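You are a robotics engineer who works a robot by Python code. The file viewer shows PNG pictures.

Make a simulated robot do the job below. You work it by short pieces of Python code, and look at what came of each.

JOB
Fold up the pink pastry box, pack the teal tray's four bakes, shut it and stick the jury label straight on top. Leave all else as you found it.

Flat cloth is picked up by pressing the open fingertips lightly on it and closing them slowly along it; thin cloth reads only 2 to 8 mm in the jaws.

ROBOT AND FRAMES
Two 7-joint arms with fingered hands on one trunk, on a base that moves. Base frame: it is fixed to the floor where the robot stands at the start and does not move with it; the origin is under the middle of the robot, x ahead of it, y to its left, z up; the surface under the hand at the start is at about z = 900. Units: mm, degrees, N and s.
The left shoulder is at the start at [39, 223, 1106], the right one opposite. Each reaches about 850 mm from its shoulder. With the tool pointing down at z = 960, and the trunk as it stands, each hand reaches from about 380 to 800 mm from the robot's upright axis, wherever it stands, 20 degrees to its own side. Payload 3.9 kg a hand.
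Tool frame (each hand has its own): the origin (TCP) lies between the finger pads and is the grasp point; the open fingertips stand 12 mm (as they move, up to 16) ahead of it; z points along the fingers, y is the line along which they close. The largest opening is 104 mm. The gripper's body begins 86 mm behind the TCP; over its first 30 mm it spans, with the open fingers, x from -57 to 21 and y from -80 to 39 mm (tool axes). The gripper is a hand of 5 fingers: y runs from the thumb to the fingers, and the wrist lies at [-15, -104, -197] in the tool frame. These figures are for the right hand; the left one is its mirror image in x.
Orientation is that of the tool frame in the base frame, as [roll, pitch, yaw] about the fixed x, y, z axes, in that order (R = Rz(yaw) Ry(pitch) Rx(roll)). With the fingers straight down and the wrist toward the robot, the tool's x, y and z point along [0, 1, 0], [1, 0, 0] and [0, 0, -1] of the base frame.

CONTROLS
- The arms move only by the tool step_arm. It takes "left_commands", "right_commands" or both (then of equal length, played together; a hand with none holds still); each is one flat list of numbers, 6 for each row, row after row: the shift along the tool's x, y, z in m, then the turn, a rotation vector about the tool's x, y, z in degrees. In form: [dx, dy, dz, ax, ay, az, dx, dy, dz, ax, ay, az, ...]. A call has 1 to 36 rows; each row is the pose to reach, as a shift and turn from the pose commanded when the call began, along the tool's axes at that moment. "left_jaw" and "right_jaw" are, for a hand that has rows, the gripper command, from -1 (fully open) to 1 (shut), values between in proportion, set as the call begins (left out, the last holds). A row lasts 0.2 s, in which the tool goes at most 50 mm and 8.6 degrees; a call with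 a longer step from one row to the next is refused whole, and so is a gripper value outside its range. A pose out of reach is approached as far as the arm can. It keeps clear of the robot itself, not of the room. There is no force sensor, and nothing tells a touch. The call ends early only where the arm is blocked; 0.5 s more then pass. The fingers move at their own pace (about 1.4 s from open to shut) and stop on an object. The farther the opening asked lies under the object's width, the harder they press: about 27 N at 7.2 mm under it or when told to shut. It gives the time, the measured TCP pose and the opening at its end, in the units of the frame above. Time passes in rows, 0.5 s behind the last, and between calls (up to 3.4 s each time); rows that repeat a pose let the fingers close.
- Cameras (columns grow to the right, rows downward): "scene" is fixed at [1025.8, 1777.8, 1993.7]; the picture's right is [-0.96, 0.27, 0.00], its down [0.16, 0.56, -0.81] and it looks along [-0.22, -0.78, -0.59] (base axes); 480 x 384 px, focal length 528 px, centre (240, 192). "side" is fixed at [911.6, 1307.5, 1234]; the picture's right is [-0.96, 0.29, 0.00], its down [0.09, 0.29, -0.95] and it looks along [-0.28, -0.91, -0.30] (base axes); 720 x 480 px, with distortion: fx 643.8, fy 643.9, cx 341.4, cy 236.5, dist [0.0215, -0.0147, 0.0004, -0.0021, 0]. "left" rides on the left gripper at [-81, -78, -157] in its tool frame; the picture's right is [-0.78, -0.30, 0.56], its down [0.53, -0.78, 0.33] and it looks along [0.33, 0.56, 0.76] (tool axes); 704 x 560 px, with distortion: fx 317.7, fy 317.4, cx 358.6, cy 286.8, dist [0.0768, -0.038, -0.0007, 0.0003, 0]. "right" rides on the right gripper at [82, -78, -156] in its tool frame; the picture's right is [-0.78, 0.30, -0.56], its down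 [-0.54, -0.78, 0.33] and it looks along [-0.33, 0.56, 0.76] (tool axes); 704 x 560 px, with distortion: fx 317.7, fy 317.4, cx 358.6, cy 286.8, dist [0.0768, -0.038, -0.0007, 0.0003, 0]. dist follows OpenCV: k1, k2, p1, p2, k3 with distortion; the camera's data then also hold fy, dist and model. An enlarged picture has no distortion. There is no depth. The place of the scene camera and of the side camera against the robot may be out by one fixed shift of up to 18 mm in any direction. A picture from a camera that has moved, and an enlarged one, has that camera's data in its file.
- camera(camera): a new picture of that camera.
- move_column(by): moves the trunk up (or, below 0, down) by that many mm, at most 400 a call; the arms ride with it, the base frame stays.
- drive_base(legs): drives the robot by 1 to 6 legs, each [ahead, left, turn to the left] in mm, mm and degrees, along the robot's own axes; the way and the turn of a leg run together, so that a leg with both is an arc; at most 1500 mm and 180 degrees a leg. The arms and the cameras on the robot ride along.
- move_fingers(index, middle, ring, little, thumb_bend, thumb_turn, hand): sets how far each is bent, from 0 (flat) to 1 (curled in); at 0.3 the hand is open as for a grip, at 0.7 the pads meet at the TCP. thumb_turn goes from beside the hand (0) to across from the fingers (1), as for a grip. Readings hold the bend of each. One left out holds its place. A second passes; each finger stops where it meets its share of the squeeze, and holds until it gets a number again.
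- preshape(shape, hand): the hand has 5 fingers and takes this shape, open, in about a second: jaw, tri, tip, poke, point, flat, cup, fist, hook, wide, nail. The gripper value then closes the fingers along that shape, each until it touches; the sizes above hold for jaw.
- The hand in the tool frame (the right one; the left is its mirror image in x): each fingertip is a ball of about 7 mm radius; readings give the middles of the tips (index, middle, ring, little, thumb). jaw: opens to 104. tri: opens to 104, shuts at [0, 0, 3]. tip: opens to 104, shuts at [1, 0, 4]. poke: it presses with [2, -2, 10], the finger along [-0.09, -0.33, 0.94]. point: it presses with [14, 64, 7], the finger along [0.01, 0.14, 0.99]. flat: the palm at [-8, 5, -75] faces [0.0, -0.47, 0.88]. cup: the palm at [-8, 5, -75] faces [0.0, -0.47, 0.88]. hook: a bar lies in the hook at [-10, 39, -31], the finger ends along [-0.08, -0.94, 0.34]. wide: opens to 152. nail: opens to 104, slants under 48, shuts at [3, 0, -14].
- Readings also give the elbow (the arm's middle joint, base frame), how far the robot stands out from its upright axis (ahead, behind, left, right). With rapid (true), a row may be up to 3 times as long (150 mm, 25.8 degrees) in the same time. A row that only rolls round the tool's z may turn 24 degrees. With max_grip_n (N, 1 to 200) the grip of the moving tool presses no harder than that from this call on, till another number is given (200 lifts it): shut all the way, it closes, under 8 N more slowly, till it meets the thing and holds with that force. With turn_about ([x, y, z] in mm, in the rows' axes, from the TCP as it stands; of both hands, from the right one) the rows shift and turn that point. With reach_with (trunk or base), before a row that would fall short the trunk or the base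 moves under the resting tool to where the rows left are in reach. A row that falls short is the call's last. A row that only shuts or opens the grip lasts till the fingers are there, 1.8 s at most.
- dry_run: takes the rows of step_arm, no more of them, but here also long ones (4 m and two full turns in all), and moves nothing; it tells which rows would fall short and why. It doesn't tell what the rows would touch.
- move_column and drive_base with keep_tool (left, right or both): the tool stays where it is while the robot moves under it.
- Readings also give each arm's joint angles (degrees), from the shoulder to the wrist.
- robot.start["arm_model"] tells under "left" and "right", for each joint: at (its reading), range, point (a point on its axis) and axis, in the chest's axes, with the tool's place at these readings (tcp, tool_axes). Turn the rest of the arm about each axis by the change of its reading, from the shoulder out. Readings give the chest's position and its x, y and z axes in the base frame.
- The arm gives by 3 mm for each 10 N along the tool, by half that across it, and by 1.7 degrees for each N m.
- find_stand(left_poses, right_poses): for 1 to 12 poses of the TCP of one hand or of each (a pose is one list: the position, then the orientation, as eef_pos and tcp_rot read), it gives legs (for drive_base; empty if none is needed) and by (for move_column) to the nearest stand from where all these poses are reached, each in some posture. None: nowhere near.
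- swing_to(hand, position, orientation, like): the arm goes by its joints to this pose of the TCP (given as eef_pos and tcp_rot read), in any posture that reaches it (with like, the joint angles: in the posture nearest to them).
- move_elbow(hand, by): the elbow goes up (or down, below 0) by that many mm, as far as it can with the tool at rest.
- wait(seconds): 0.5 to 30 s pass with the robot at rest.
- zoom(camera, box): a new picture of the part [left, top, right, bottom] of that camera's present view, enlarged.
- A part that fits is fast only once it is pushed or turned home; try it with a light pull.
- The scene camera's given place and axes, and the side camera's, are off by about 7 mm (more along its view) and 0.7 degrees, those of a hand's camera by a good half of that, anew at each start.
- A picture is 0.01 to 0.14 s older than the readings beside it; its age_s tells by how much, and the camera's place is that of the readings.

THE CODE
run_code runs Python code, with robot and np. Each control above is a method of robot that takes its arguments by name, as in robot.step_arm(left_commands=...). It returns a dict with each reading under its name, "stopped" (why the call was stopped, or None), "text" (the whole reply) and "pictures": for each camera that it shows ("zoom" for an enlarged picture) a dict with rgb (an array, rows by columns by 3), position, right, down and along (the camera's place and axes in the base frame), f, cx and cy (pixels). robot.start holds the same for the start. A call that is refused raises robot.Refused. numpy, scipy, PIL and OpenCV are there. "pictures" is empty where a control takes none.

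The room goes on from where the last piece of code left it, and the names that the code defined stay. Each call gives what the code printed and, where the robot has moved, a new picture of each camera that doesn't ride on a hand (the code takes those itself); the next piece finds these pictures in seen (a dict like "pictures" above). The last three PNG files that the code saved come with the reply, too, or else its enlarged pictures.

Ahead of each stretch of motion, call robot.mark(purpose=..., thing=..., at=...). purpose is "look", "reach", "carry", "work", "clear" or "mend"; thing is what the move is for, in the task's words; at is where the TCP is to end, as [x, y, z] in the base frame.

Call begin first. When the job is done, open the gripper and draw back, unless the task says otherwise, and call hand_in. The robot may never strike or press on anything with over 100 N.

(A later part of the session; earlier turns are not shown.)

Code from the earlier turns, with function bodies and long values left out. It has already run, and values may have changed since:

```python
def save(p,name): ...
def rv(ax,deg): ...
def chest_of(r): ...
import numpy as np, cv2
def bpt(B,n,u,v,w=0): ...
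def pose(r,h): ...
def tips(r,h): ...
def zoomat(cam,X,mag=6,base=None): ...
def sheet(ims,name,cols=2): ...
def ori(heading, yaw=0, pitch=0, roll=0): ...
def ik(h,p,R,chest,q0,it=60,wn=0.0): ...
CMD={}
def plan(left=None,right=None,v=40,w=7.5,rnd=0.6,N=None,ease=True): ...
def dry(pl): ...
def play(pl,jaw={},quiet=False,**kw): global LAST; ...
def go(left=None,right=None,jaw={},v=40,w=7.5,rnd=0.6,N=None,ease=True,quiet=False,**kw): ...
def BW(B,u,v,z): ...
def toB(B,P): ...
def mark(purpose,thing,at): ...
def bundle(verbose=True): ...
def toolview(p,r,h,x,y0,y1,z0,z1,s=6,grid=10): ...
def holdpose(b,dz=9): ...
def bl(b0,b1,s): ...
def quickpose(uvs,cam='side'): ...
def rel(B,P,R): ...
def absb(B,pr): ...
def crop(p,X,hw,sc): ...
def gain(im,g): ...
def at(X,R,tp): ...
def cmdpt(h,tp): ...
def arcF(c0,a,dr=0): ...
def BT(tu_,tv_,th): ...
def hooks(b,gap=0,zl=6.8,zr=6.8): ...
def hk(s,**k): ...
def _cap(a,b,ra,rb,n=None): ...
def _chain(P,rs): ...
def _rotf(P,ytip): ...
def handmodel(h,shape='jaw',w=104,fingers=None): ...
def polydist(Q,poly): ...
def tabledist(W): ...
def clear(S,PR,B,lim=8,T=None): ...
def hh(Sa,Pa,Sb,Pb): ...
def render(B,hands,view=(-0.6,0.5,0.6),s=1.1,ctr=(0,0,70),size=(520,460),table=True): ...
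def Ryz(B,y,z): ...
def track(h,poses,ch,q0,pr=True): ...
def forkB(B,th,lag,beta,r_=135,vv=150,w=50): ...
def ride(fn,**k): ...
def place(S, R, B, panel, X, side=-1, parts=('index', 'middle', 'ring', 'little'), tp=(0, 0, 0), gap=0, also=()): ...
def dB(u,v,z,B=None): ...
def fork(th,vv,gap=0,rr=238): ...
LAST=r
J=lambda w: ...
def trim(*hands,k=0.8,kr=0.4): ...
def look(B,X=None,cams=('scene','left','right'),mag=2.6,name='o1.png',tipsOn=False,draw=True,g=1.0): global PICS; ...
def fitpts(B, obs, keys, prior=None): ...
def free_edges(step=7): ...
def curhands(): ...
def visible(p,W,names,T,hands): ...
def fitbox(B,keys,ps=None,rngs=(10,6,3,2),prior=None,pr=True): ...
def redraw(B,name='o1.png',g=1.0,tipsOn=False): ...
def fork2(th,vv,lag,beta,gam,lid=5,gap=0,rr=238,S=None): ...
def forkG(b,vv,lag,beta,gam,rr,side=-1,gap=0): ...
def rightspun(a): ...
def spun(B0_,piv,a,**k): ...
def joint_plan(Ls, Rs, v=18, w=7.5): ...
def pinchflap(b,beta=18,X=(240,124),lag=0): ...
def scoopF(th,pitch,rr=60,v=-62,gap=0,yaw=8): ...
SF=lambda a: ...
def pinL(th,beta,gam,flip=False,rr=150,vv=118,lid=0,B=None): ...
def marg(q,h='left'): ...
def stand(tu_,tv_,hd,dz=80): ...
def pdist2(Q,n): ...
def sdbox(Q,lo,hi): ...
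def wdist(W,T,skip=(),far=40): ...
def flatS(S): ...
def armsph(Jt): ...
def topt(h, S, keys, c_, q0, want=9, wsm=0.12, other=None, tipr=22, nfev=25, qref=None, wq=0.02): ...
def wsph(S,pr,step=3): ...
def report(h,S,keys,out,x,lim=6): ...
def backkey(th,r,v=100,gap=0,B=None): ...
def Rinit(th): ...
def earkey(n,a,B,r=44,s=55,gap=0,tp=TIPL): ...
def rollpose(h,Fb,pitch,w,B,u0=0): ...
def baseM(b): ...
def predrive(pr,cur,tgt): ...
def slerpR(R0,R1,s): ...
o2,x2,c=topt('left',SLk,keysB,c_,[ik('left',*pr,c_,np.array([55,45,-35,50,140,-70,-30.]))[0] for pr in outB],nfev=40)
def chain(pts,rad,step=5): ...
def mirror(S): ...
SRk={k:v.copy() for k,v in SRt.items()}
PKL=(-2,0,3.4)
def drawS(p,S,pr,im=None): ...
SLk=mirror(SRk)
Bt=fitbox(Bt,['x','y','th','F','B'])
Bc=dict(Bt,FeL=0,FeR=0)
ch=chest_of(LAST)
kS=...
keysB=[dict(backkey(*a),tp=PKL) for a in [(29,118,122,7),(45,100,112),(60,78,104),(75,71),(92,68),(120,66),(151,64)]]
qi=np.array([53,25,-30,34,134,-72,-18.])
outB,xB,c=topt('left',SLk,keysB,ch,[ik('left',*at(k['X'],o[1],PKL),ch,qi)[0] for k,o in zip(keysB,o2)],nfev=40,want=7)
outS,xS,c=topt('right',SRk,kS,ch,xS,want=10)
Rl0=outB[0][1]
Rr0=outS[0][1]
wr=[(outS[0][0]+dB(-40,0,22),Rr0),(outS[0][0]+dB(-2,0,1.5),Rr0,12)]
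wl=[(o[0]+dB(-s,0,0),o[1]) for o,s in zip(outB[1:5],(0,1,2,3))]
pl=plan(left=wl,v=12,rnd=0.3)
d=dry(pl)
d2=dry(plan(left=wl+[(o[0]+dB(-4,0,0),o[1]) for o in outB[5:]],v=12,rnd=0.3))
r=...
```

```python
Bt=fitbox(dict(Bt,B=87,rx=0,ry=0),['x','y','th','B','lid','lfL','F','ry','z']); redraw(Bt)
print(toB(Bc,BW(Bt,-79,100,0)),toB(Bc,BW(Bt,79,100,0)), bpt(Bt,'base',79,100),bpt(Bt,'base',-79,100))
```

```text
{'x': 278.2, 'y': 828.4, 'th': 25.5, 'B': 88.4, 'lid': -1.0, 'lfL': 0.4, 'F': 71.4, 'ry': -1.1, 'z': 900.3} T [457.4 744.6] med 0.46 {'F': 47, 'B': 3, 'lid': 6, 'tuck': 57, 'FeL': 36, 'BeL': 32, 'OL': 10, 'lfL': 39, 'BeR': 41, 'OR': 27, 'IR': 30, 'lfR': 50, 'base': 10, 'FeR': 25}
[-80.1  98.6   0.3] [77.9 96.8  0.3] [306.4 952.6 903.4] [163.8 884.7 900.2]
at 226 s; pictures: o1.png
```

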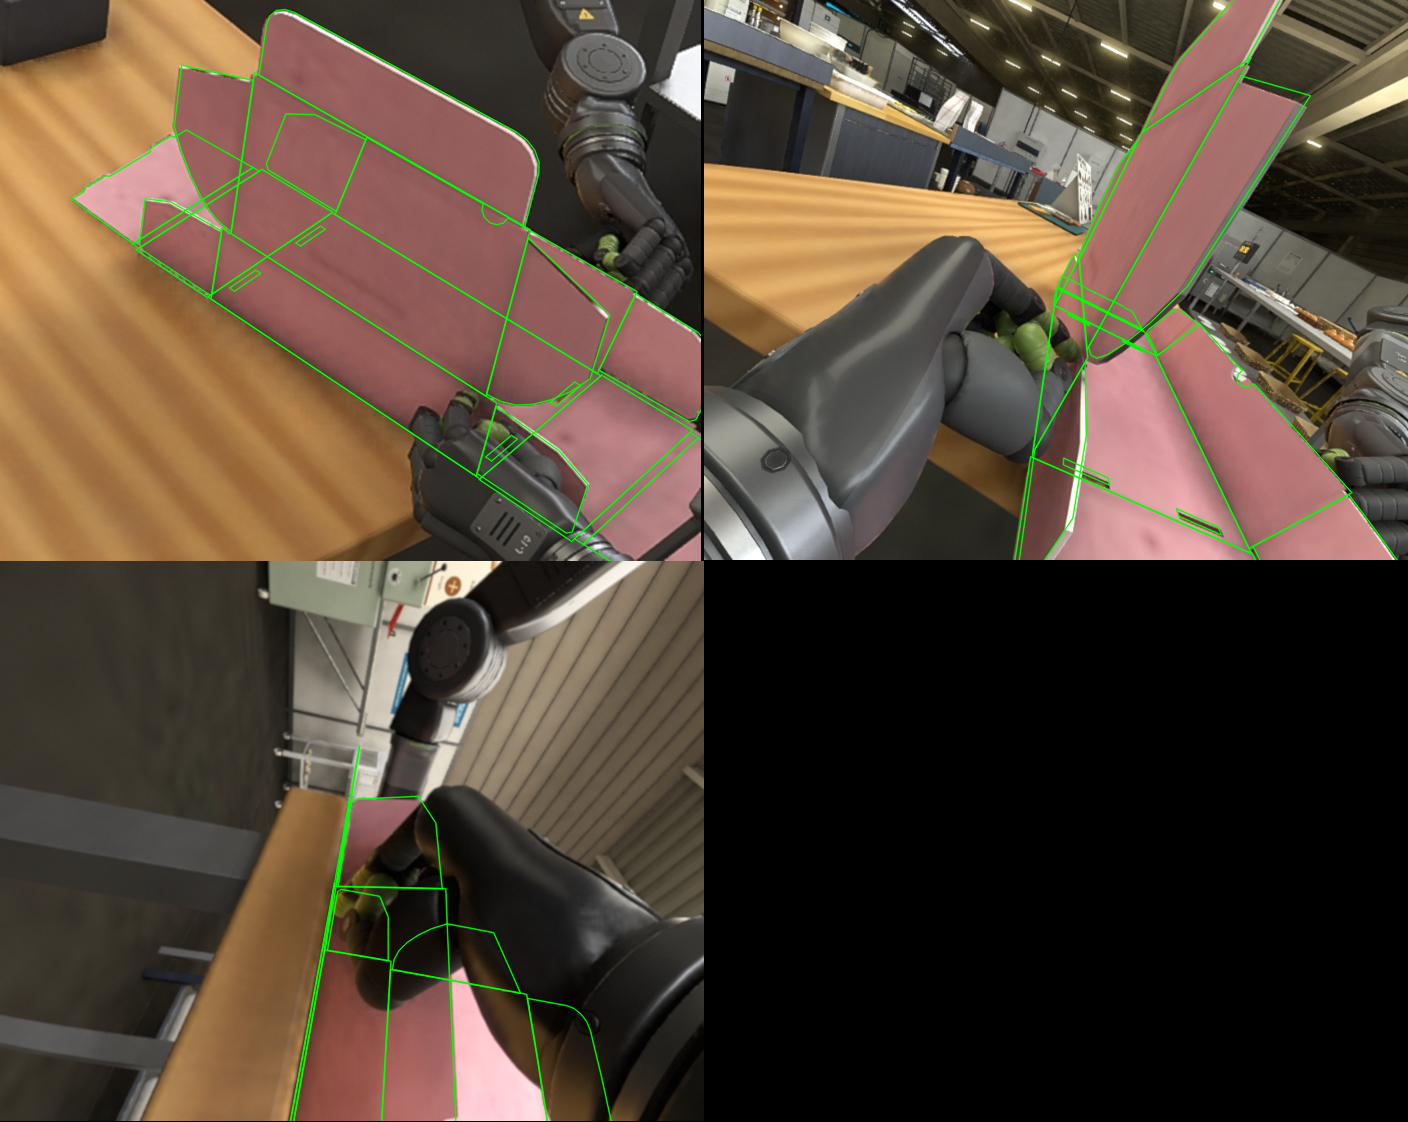

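```python
kk=[backkey(*a) for a in [(106,67),(121,66),(136,65),(152,64)]]
Rs_=[slerpR(outB[4][1],outB[5][1],.5),outB[5][1],slerpR(outB[5][1],outB[6][1],.5),outB[6][1]]
wl=[at(k['X']+dB(-3,-2,0),R,PKL) for k,R in zip(kk,Rs_)]
mark('work','back wall of the box',wl[-1][0]); r=go(left=wl,v=9,rnd=0.3); look(dict(Bt,B=148,ry=0),tipsOn=True); print(toB(Bc,tips(r,'right')[0]),toB(Bc,tips(r,'left')[0]))
```

```text
t 228.5 stopped: None | base [-269.7, 857.7, -4.5] chest [-291.7, 861.9, 1191.3]
left T [467.4 854.  947.1] rot [128.8, 61.4, 3.5] w 0.0 poke q [44, 24, -26, 52, 124, -80, -30] elbT [ 262. 1158.  982.]
right T [343.  821.8 913.7] rot [157.4, 61.7, -175.1] w 0.1 poke q [66, 40, -98, 114, -27, -6, 25] elbT [  47.  424. 1075.]
>> left joints allow a turn about the tool's z of: [20.0, -140.0]
left rows 10 meas-cmd T [3.9 3.6 8.3] ang 0.72
[-94.6  98.1  10.5] [ 29.6 101.3  48.1]
at 229 s; pictures: scene, side, o1.png
```

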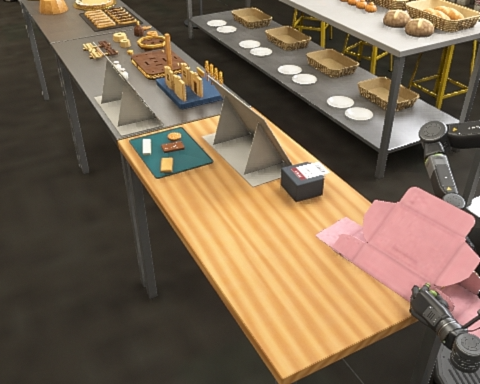

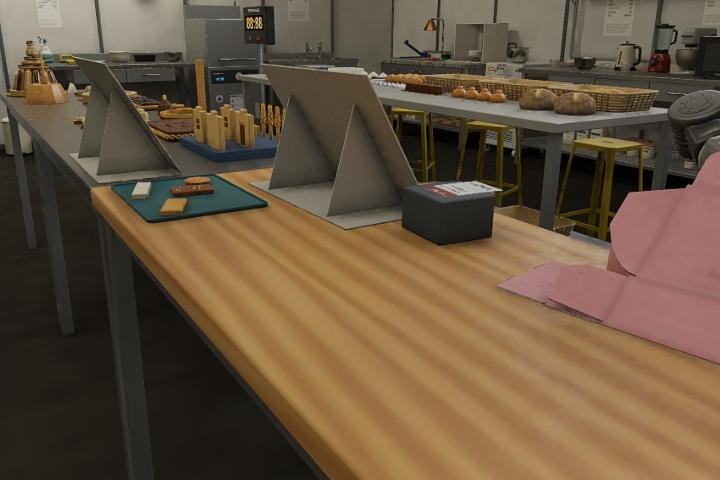

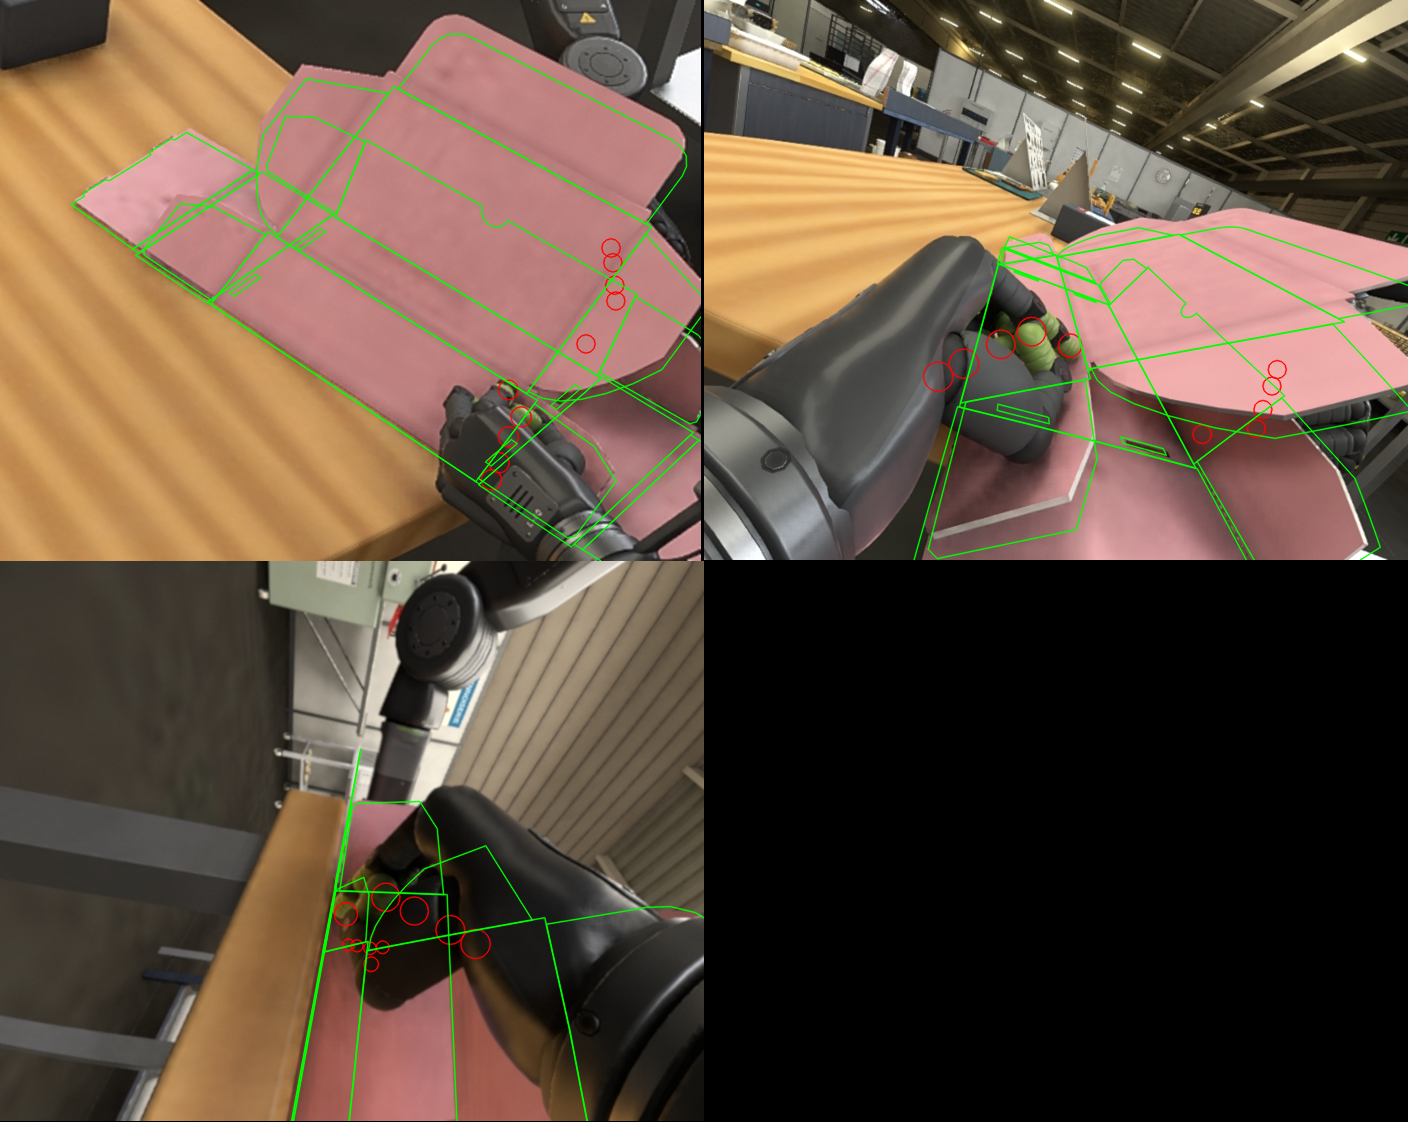

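```python
Bt=fitbox(dict(Bt,B=141,ry=0,z=900,F=75),['x','y','th','B','lid','lfL','F','BeL']); redraw(Bt)
print(clear(SLk,pose(LAST,'left'),Bt,15)); print(clear(SRk,pose(LAST,'right'),Bt,15)); print(LAST['left_fingertips'])
print(clear(SLk,CMD['left'],dict(Bt,B=152),15))
p=zoomat('scene',BW(Bt,60,130,30),6); save(p,'o2.png')
```

```text
{'x': 272.7, 'y': 824.0, 'th': 25.8, 'B': 143.2, 'lid': -1.0, 'lfL': 0.2, 'F': 86.3, 'BeL': -9.8} T [451.1 741.5] med 0.41 {'B': 3, 'lid': 6, 'tuck': 67, 'FeL': 17, 'BeL': 18, 'OL': 3, 'lfL': 42, 'BeR': 28, 'OR': 13, 'IR': 47, 'lfR': 47, 'base': 5, 'F': 7}
{'index/B': 3.3, 'index/lid': 8.5, 'index/BeL': 10.9, 'ring/BeL': 14.9, 'thumb/BeL': 6.5, 'index/lfL': 11.2}
{'index/base': 2.4, 'index/F': -2.9, 'ring/F': 11.9, 'little/F': 13.4, 'index/FeL': 9.6, 'ring/FeL': 12.0, 'index/OL': 14.2, 'index/table': 3.5, 'thumb/table': 7.1}
[[-2.0, -0.1, 2.3], [8.8, -4.2, -47.0], [25.5, -7.4, -55.6], [37.2, -8.9, -60.9], [-6.5, -4.3, -41.4]]
{'ring/base': 14.8, 'little/base': 8.1, 'index/B': 3.1, 'ring/B': 9.2, 'little/B': 8.3, 'index/lid': 10.2, 'index/BeL': 12.9, 'ring/BeL': 9.2, 'little/BeL': 7.3, 'thumb/BeL': 4.1, 'little/OL': 7.7, 'index/lfL': 13.9, 'little/table': 9.7}
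at 229 s; pictures: o1.png, o2.png
```

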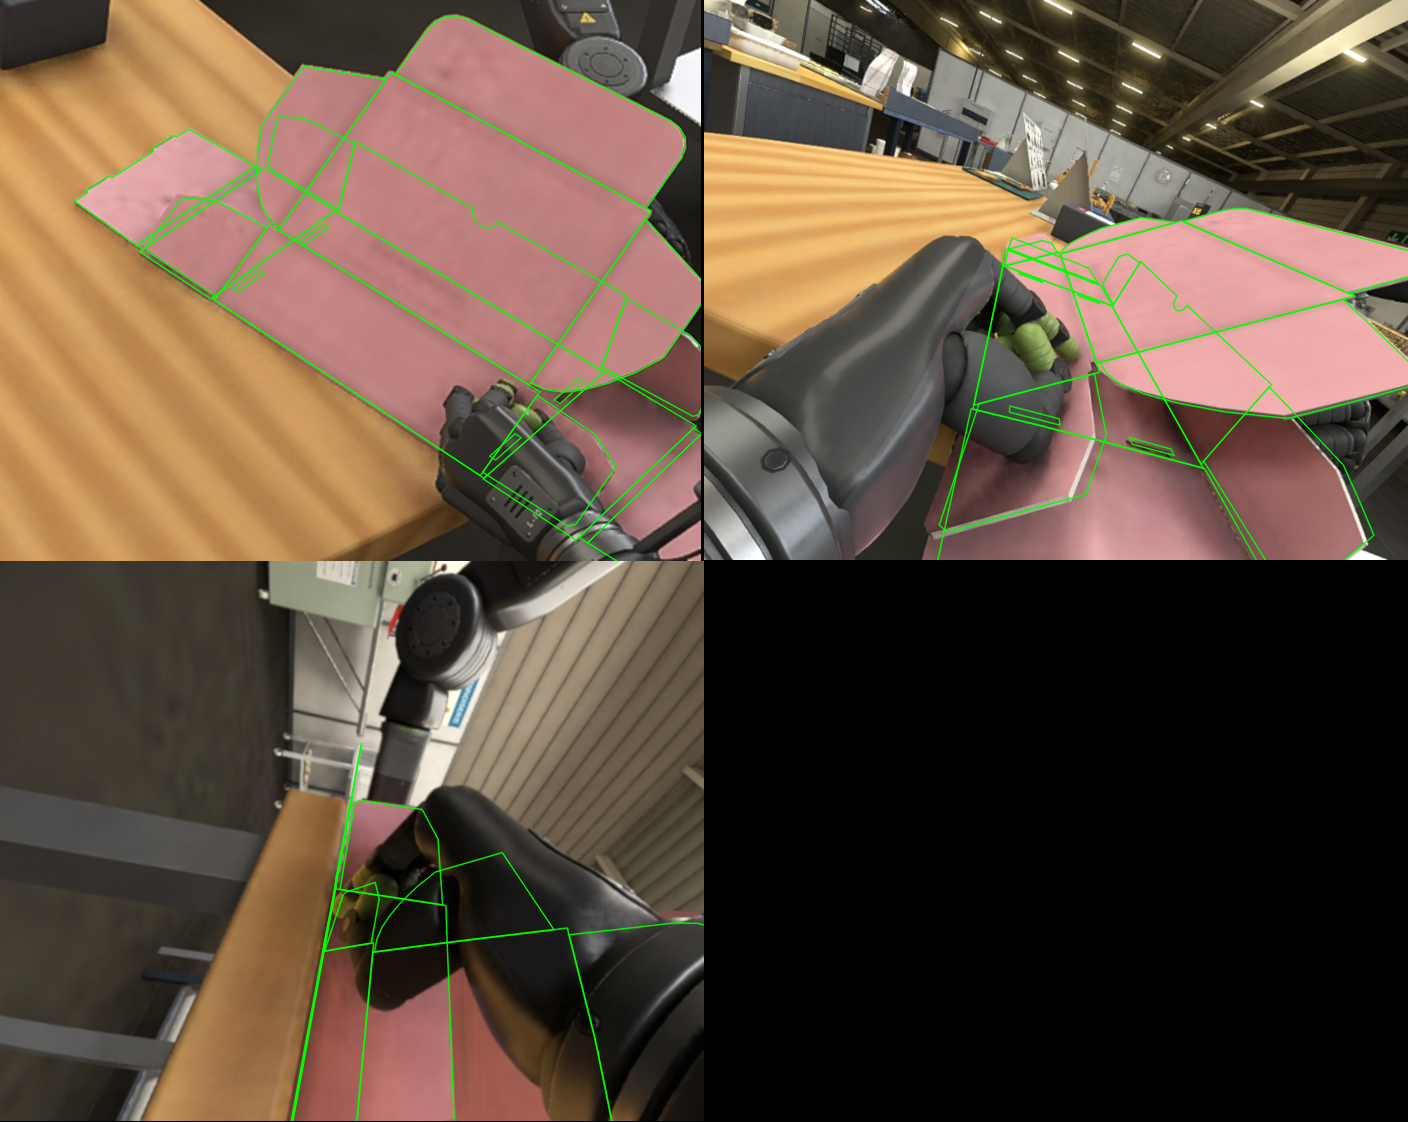

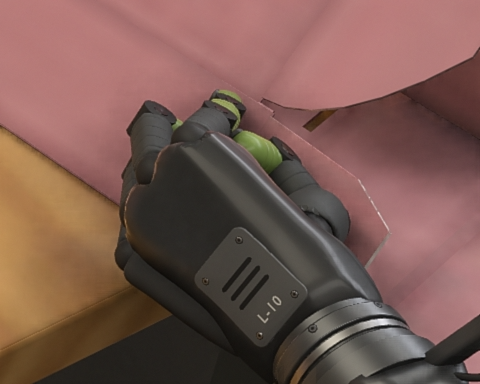

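```python
Bq=dict(Bc,x=Bt['x'],y=Bt['y'],th=Bt['th'])
k=dict(backkey(155,64,B=Bq),tp=PKL); R1=rv(dB(0,1,0),-18)@CMD['left'][1]
pr=at(k['X'],R1,PKL); print(clear(SLk,pr,dict(Bq,B=152),18)); print(toB(Bc,pr[0]),toB(Bc,CMD['left'][0]),toB(Bc,pose(LAST,'left')[0]))
print(clear(SRk,pose(LAST,'right'),dict(Bq,B=154),18))
pl=plan(left=[pr],v=4,w=4); d=dry(pl); track('left',pl['left'],chest_of(LAST),np.array(LAST['left_joint angles']));
```

```text
{'index/B': -2.8, 'middle/B': 17.9, 'ring/B': 16.1, 'thumb/B': 14.5, 'index/lid': 2.5, 'index/BeL': 12.3, 'ring/BeL': 16.3, 'thumb/BeL': 9.4, 'index/lfL': 8.7}
[20.5 97.4 37.2] [27.8 99.3 38.8] [ 32.4 102.   47.1]
{'index/base': 2.4, 'index/F': -4.7, 'middle/F': 8.4, 'ring/F': 1.5, 'little/F': 0.4, 'little/lid': 8.0, 'palm/lid': 9.1, 'little/tuck': 7.1, 'palm/tuck': 4.6, 'index/FeL': 8.2, 'middle/FeL': 9.7, 'ring/FeL': 1.8, 'little/FeL': 6.2, 'index/OL': 14.2, 'little/lfL': 9.4, 'palm/lfL': 14.5, 'index/table': 3.5, 'thumb/table': 7.1}
DRY every row is in reach
left fingertips at the last pose, as now bent (base frame): [[251.0, 925.0, 937.0], [276.0, 967.0, 954.0], [288.0, 979.0, 946.0], [298.0, 985.0, 940.0], [263.0, 960.0, 962.0]]
[44, 24, -27, 52, 123, -80, -32] err 0.0 margin 35 elb [ 260. 1158.  980.] wr [ 545. 1058.  950.]
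[44, 25, -27, 54, 122, -79, -34] err 0.0 margin 36 elb [ 259. 1162.  980.] wr [ 542. 1057.  958.]
[43, 26, -27, 57, 121, -78, -35] err 0.0 margin 37 elb [ 257. 1167.  980.] wr [ 539. 1056.  966.]
[43, 26, -27, 60, 119, -76, -37] err 0.0 margin 39 elb [ 256. 1171.  980.] wr [ 535. 1055.  975.]
[43, 27, -27, 62, 118, -75, -38] err 0.0 margin 40 elb [ 254. 1176.  979.] wr [ 531. 1053.  982.]
[42, 27, -27, 63, 117, -74, -38] err 0.0 margin 41 elb [ 254. 1177.  979.] wr [ 530. 1053.  985.]
at 229 s; pictures: scene, side
```

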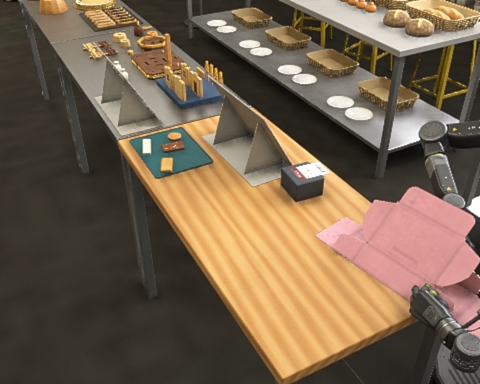

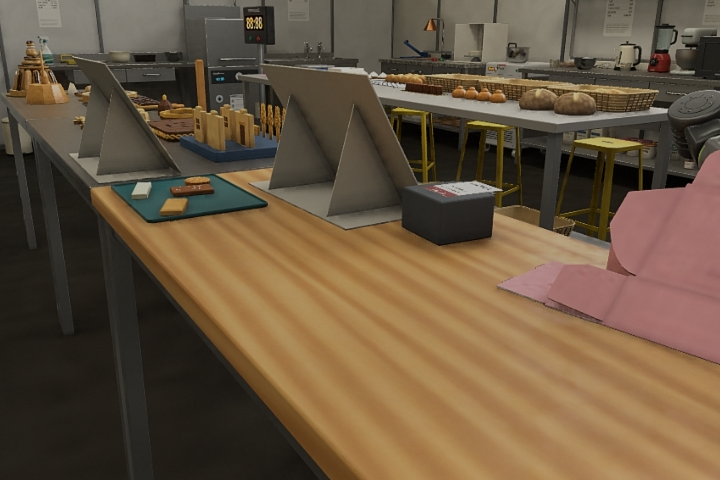

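```python
X=CMD['left'][0]+CMD['left'][1]@np.array(PKL)+dB(-4,-1,-4); pr=at(X,R1,PKL)
mark('work','back wall of the box',pr[0]); r=go(left=[pr],v=4,w=5); look(dict(Bt,B=148)); Bt=fitbox(dict(Bt,B=149,BeL=0,F=80),['x','y','th','B','lid','F']); redraw(Bt); print(toB(Bc,tips(r,'right')[0]),toB(Bc,tips(r,'left')[0]))
```

```text
t 231.1 stopped: None | base [-269.8, 857.7, -4.5] chest [-292.0, 861.7, 1191.1]
left T [463.5 852.1 945. ] rot [139.0, 43.9, 11.9] w 0.0 poke q [44, 28, -28, 63, 118, -74, -38] elbT [ 256. 1178.  984.]
right T [342.2 820.6 912.2] rot [157.4, 61.7, -175.2] w 0.1 poke q [66, 40, -98, 114, -27, -6, 25] elbT [  44.  421. 1073.]
>> left joints allow a turn about the tool's z of: [40.0, -170.0]
left rows 6 meas-cmd T [3.6 3.6 9.1] ang 0.75
{'x': 271.4, 'y': 822.9, 'th': 25.0, 'B': 142.3, 'lid': 2.1, 'F': 88.7} T [449.6 740.8] med 0.17 {'B': 2, 'lid': 5, 'tuck': 66, 'FeL': 16, 'OL': 1, 'lfL': 33, 'BeR': 18, 'OR': 8, 'IR': 37, 'lfR': 48, 'base': 5, 'F': 7}
[-95.4  98.7   8.6] [25.4 99.4 44.8]
at 231 s; pictures: scene, side, o1.png
```

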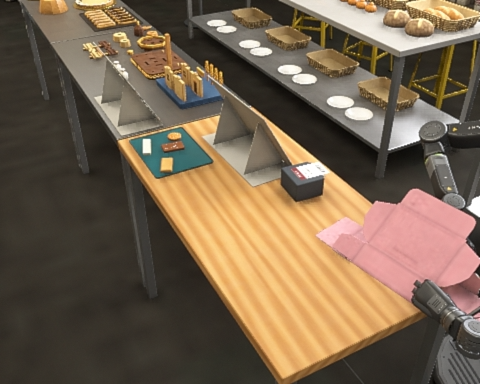

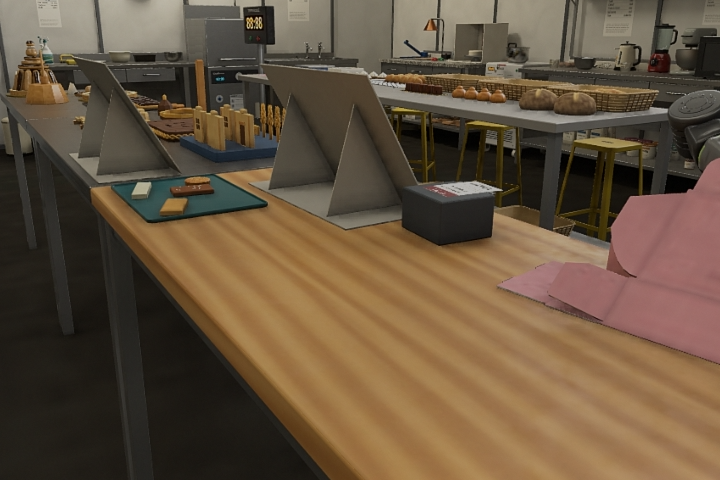

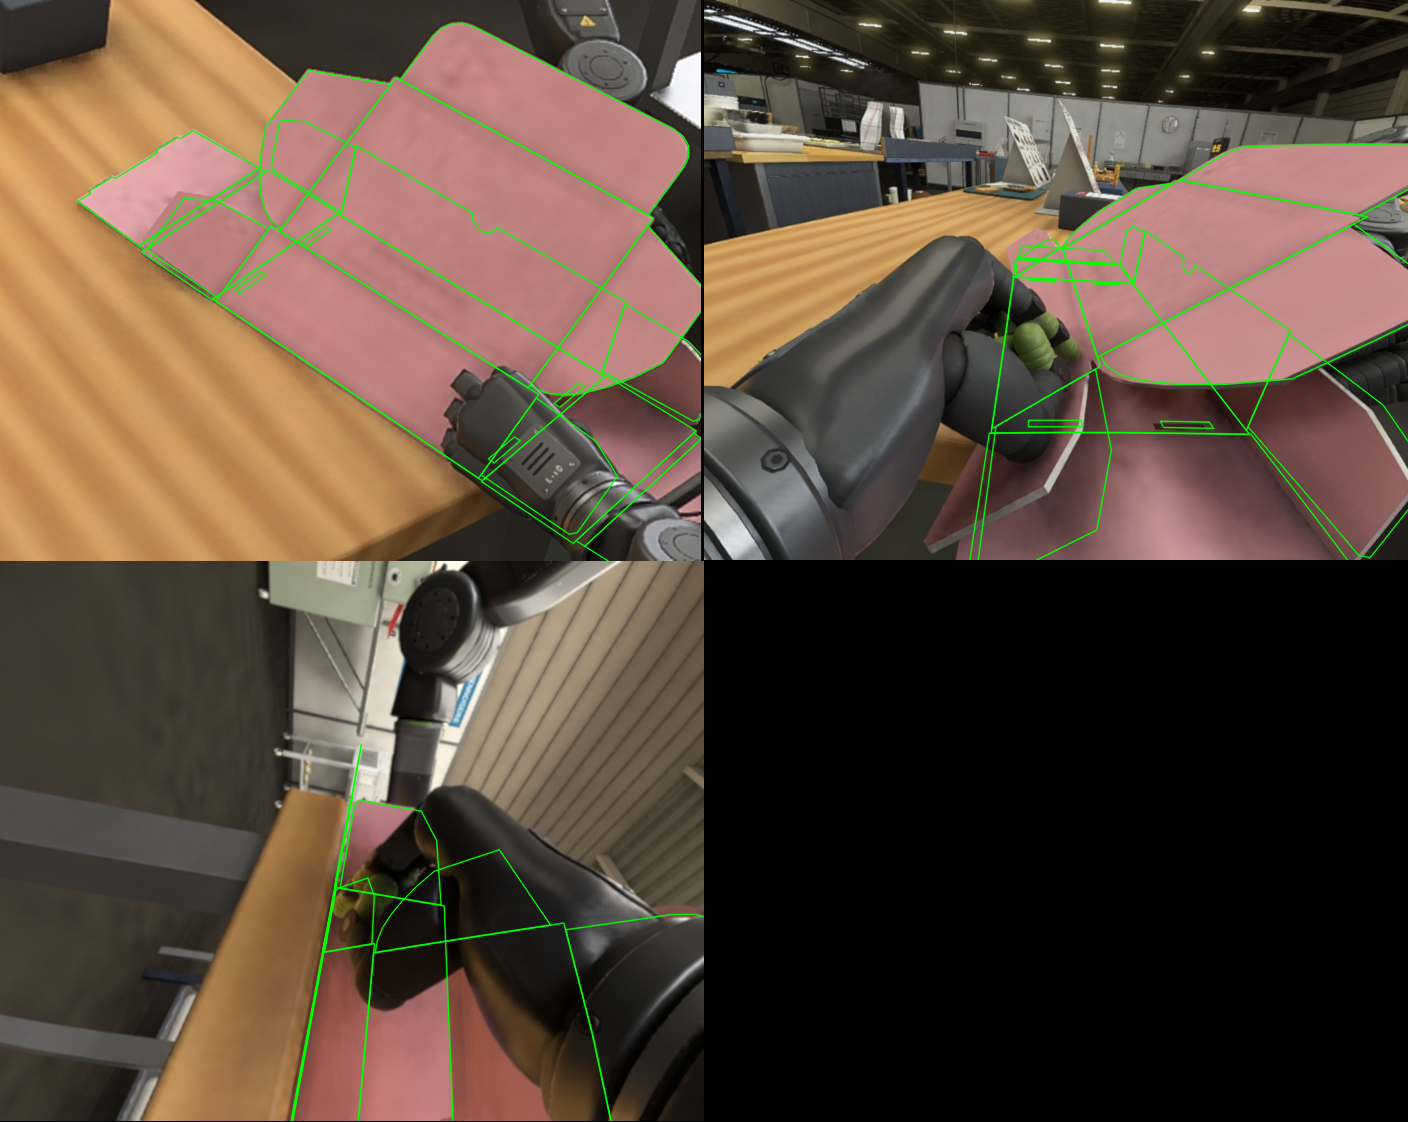

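```python
Bq=dict(Bc,x=Bt['x'],y=Bt['y'],th=25.4)
kk=[backkey(*a,B=Bq) for a in [(125,65),(100,65),(78,63),(60,60,108)]]
Rs_=[slerpR(R1,outB[4][1],.3),slerpR(R1,outB[4][1],.7),outB[3][1],outB[3][1]]
wl=[at(k['X'],R,PKL) for k,R in zip(kk,Rs_)]
print([clear(SLk,p,k['B'],4) for p,k in zip(wl,kk)])
mark('clear','back wall of the box',wl[-1][0]); r=go(left=wl,v=14,rnd=0.3); look(dict(Bq,B=75,F=76,lid=0)); print(toB(Bc,tips(r,'left')[0]))
```

```text
[{'index/B': 0.5}, {'index/B': 0.5}, {'index/B': 0.5}, {'index/B': 0.5, 'thumb/BeL': 2.4}]
t 233.5 stopped: None | base [-269.8, 857.7, -4.5] chest [-291.4, 860.4, 1191.3]
left T [543.6 874.2 946.6] rot [122.2, 64.7, 10.5] w 0.0 poke q [50, 22, -22, 36, 125, -77, -34] elbT [ 280. 1145. 1004.]
right T [345.5 821.1 912.2] rot [157.4, 61.7, -175.2] w 0.1 poke q [66, 40, -98, 114, -27, -6, 25] elbT [  45.  420. 1075.]
>> left joints allow a turn about the tool's z of: [10.0, -120.0]
left rows 10 meas-cmd T [ 0.2  0.1 -1.3] ang 0.27
[107.6 102.8  49.1]
at 234 s; pictures: scene, side, o1.png
```

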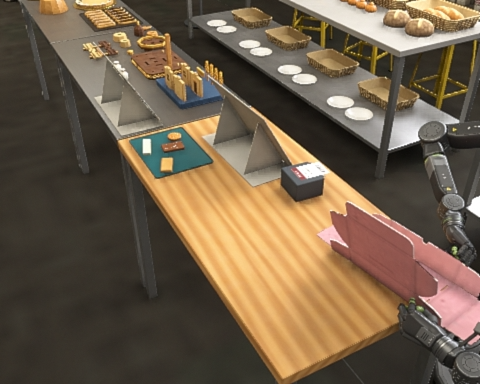

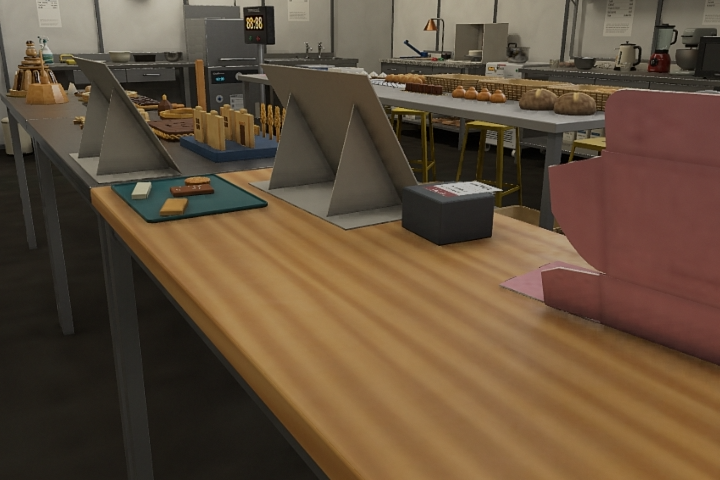

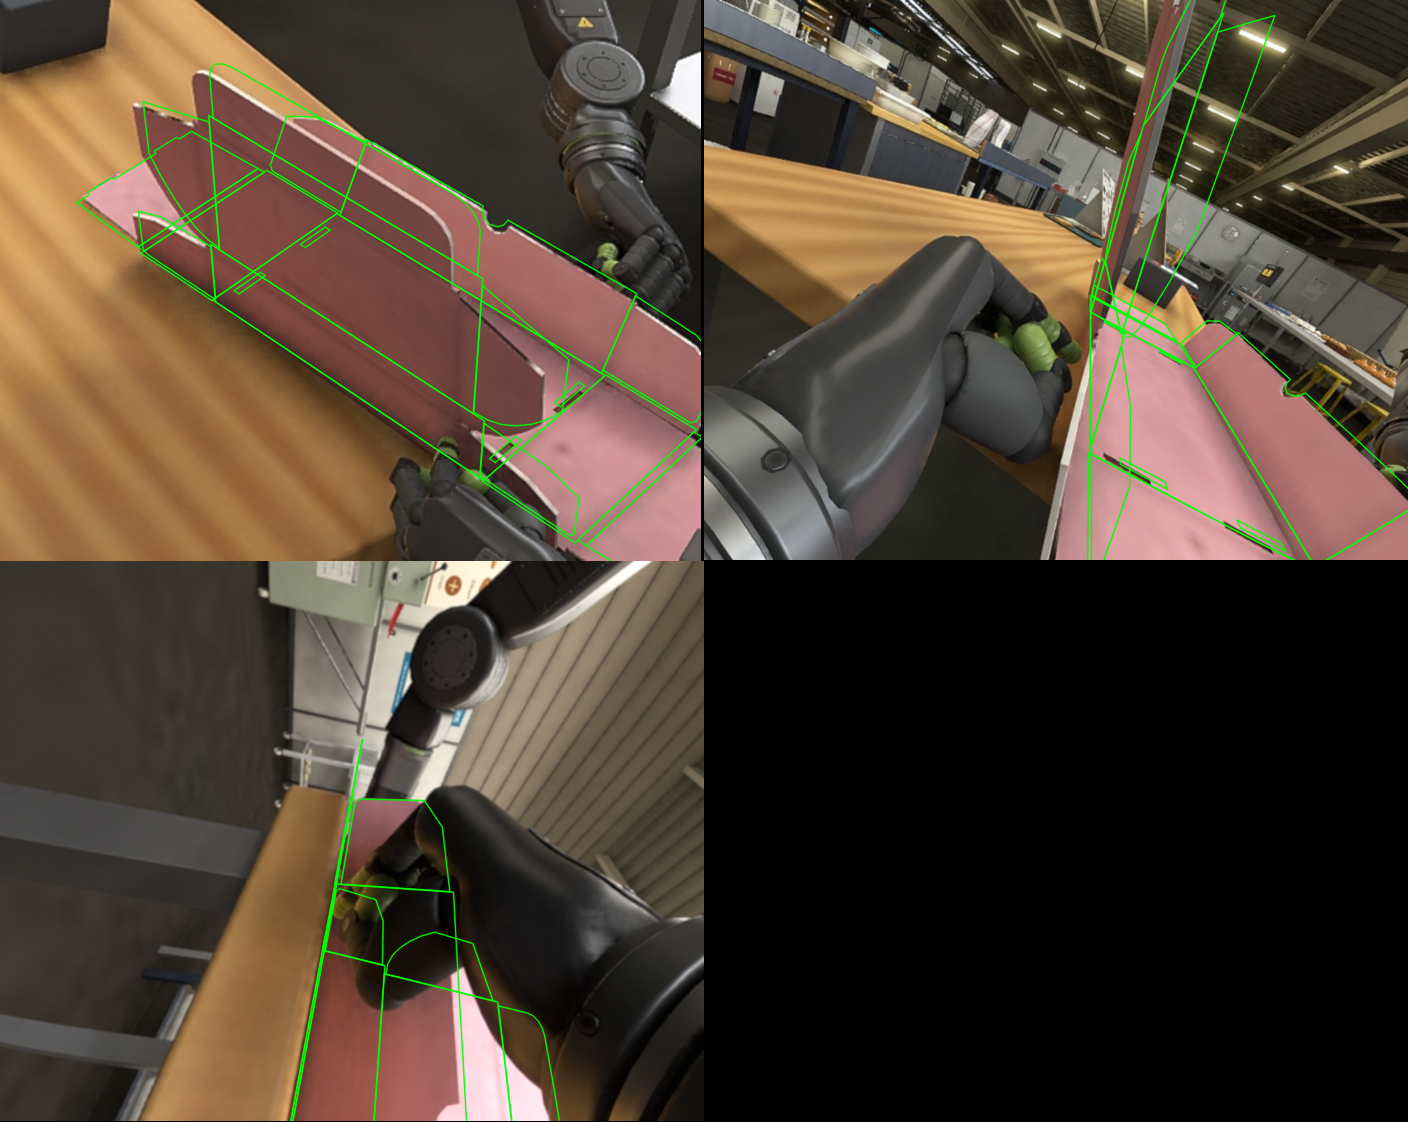

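```python
Bt=fitbox(dict(Bq,x=277,y=829,th=26,B=70,lid=-2,F=76,BeL=-3,BeR=0,FeL=0),['x','y','th','B','lid','F','BeL','BeR','FeL','lfL'],rngs=(14,10,6,3,2)); redraw(Bt); print(clear(SLk,pose(LAST,'left'),Bt,15))
```

```text
{'x': 276.9, 'y': 828.2, 'th': 22.9, 'B': 74.0, 'lid': -1.3, 'F': 70.9, 'BeL': -3.7, 'BeR': -2.4, 'FeL': -3.7, 'lfL': 1.8} T [456.1 744.7] med 0.7 {'F': 62, 'B': 1, 'lid': 2, 'tuck': 36, 'FeL': 33, 'BeL': 15, 'OL': 14, 'lfL': 28, 'FeR': 33, 'BeR': 26, 'OR': 15, 'IR': 41, 'lfR': 25, 'base': 26}
{'index/B': 3.8, 'index/BeL': 7.3, 'thumb/BeL': 3.5}
at 234 s; pictures: o1.png
```

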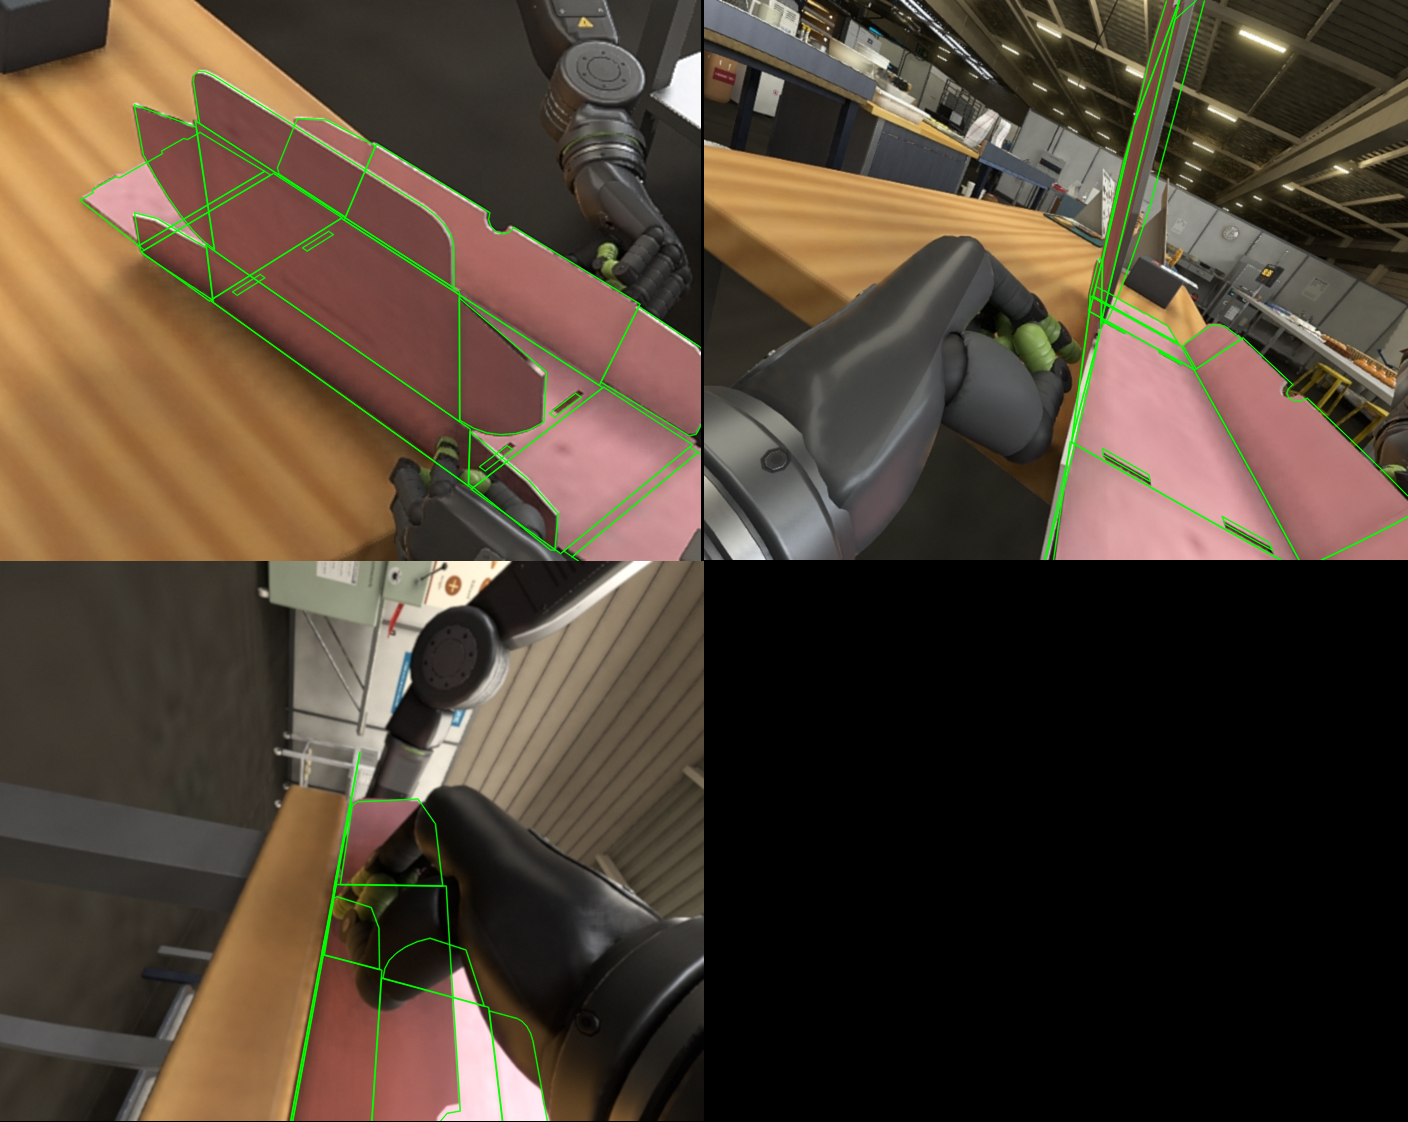

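```python
Bc=dict(Bt,BeL=-3,FeL=-2,FeR=0,BeR=0,lfL=0,lid=-1); ch=chest_of(LAST); qL=np.array(LAST['left_joint angles']); qR=np.array(LAST['right_joint angles'])
SRo=handmodel('right','jaw',104)
HoldR=(BW(Bc,-2,-58,4.5),ori(Bc['th'],55,0))
print('hold',clear(SRo,(HoldR[0]+[0,0,9.5],HoldR[1]),Bc,16),clear(SRo,(HoldR[0]+[0,0,9.5],HoldR[1]),dict(Bc,B=92,F=92),16), ik('right',*HoldR,ch,np.array([77,30,-83,100,37,-66,100.]))[0].round())
oth=wsph(SRo,HoldR)
def ek(n,a,B,r=32,s=55,gap=0,tp=PKL): return dict(earkey(n,a,B,r,s,gap,tp),other=oth)
kE1=[ek('BeL',-3,Bc,gap=6)]+[ek('BeL',a,dict(Bc,B=b)) for a,b in ((40,80),(80,77),(120,70),(158,67))]
B2=dict(Bc,BeL=86)
kE2=[ek('FeL',-2,B2,gap=8)]+[ek('FeL',a,dict(B2,F=b)) for a,b in ((40,77),(80,74),(120,67),(158,64))]
def Rz_(z,y): z=np.array(z,float); z/=np.linalg.norm(z); y=np.array(y,float); y-=z*(y@z); y/=np.linalg.norm(y); return Ryz(Bc,y,z)
qi=np.array([53,48,-35,90,90,-56,-16.])
I1=[Rz_([-.7,-.6,-.4],[.5,-.8,.3]),Rz_([-.5,-.6,-.6],[.4,-.8,.4]),Rz_([-.1,-.6,-.8],[.3,-.8,.5]),Rz_([.3,-.5,-.8],[.3,-.7,.5]),Rz_([.6,-.3,-.7],[.4,-.7,.5])]
oE1,xE1,c=topt('left',SLk,kE1,ch,[ik('left',*at(k['X'],R,PKL),ch,qi)[0] for k,R in zip(kE1,I1)],want=7,nfev=40); print(c); report('left',SLk,kE1,oE1,xE1)
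I2=[Rz_([.6,-.3,-.7],[.3,-.7,.5]),Rz_([.5,-.4,-.7],[.1,-.7,.5]),Rz_([.1,-.6,-.8],[0,-.8,.5]),Rz_([-.3,-.5,-.8],[0,-.8,.5]),Rz_([-.5,-.3,-.8],[0,-.8,.4])]
oE2,xE2,c=topt('left',SLk,kE2,ch,[ik('left',*at(k['X'],R,PKL),ch,qi)[0] for k,R in zip(kE2,I2)],want=7,nfev=40); print(c); report('left',SLk,kE2,oE2,xE2)
sheet([render(k['B'],[(SLk,o),(SRo,HoldR)],view=(-0.4,0.5,0.75)) for k,o in [(kE1[0],oE1[0]),(kE1[2],oE1[2]),(kE1[4],oE1[4]),(kE2[0],oE2[0]),(kE2[2],oE2[2]),(kE2[4],oE2[4])]],'o1.png',3)
```

```text
hold {'index/base': 0.7, 'middle/base': 0.4, 'ring/base': 3.2, 'thumb/base': 1.2, 'little/B': 12.1, 'thumb/OR': 10.3, 'index/table': 3.7, 'middle/table': 3.4, 'ring/table': 6.2, 'thumb/table': 4.2} {'index/base': 0.7, 'middle/base': 0.4, 'ring/base': 3.2, 'thumb/base': 1.2, 'ring/B': 14.0, 'little/B': 2.2, 'little/lid': 15.0, 'thumb/OR': 10.3, 'index/table': 3.7, 'middle/table': 3.4, 'ring/table': 6.2, 'thumb/table': 4.2} [ 82.  20. -88.  59. 111. -59. -53.]
19.633557970282684
('BeL', -3) q [45, 40, -30, 66, 111, -66, -45] m49 z [-0.31, -0.53, -0.79] y [0.32, -0.84, 0.44] {'thumb/BeL': 4.6}
('BeL', 40) q [35, 45, -27, 86, 106, -56, -35] m58 z [-0.25, -0.54, -0.8] y [0.34, -0.83, 0.45] {'index/BeL': 0.5}
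('BeL', 80) q [28, 46, -27, 102, 88, -39, -19] m42 z [-0.06, -0.6, -0.8] y [0.41, -0.75, 0.52] {'index/BeL': 0.5, 'middle/BeL': 5.9}
('BeL', 120) q [30, 42, -32, 107, 59, -33, 0] m37 z [0.14, -0.58, -0.8] y [0.4, -0.71, 0.58] {'index/BeL': 0.5, 'middle/BeL': 6.0}
('BeL', 158) q [31, 35, -34, 104, 37, -34, 8] m40 z [0.31, -0.52, -0.8] y [0.39, -0.7, 0.6] {'index/BeL': 0.5}
10.253993162846072
('FeL', -2) q [-4, 50, -45, 113, 54, 45, 5] m31 z [0.24, -0.96, -0.16] y [0.48, -0.03, 0.88] {'index/FeL': 2.8, 'middle/FeL': 3.7}
('FeL', 40) q [3, 53, -43, 113, 60, 36, 6] m31 z [0.22, -0.94, -0.25] y [0.49, -0.11, 0.86] {'index/FeL': 0.5}
('FeL', 80) q [10, 52, -42, 113, 66, 22, 4] m31 z [0.16, -0.92, -0.36] y [0.53, -0.23, 0.82] {'index/FeL': 0.5}
('FeL', 120) q [15, 47, -39, 114, 73, 4, -1] m30 z [0.04, -0.88, -0.47] y [0.54, -0.37, 0.75] {'index/FeL': 0.5}
('FeL', 158) q [17, 40, -35, 113, 78, -15, -7] m31 z [-0.11, -0.82, -0.57] y [0.52, -0.54, 0.67] {'index/FeL': 0.5, 'thumb/FeL': 4.5}
at 234 s; pictures: o1.png
```

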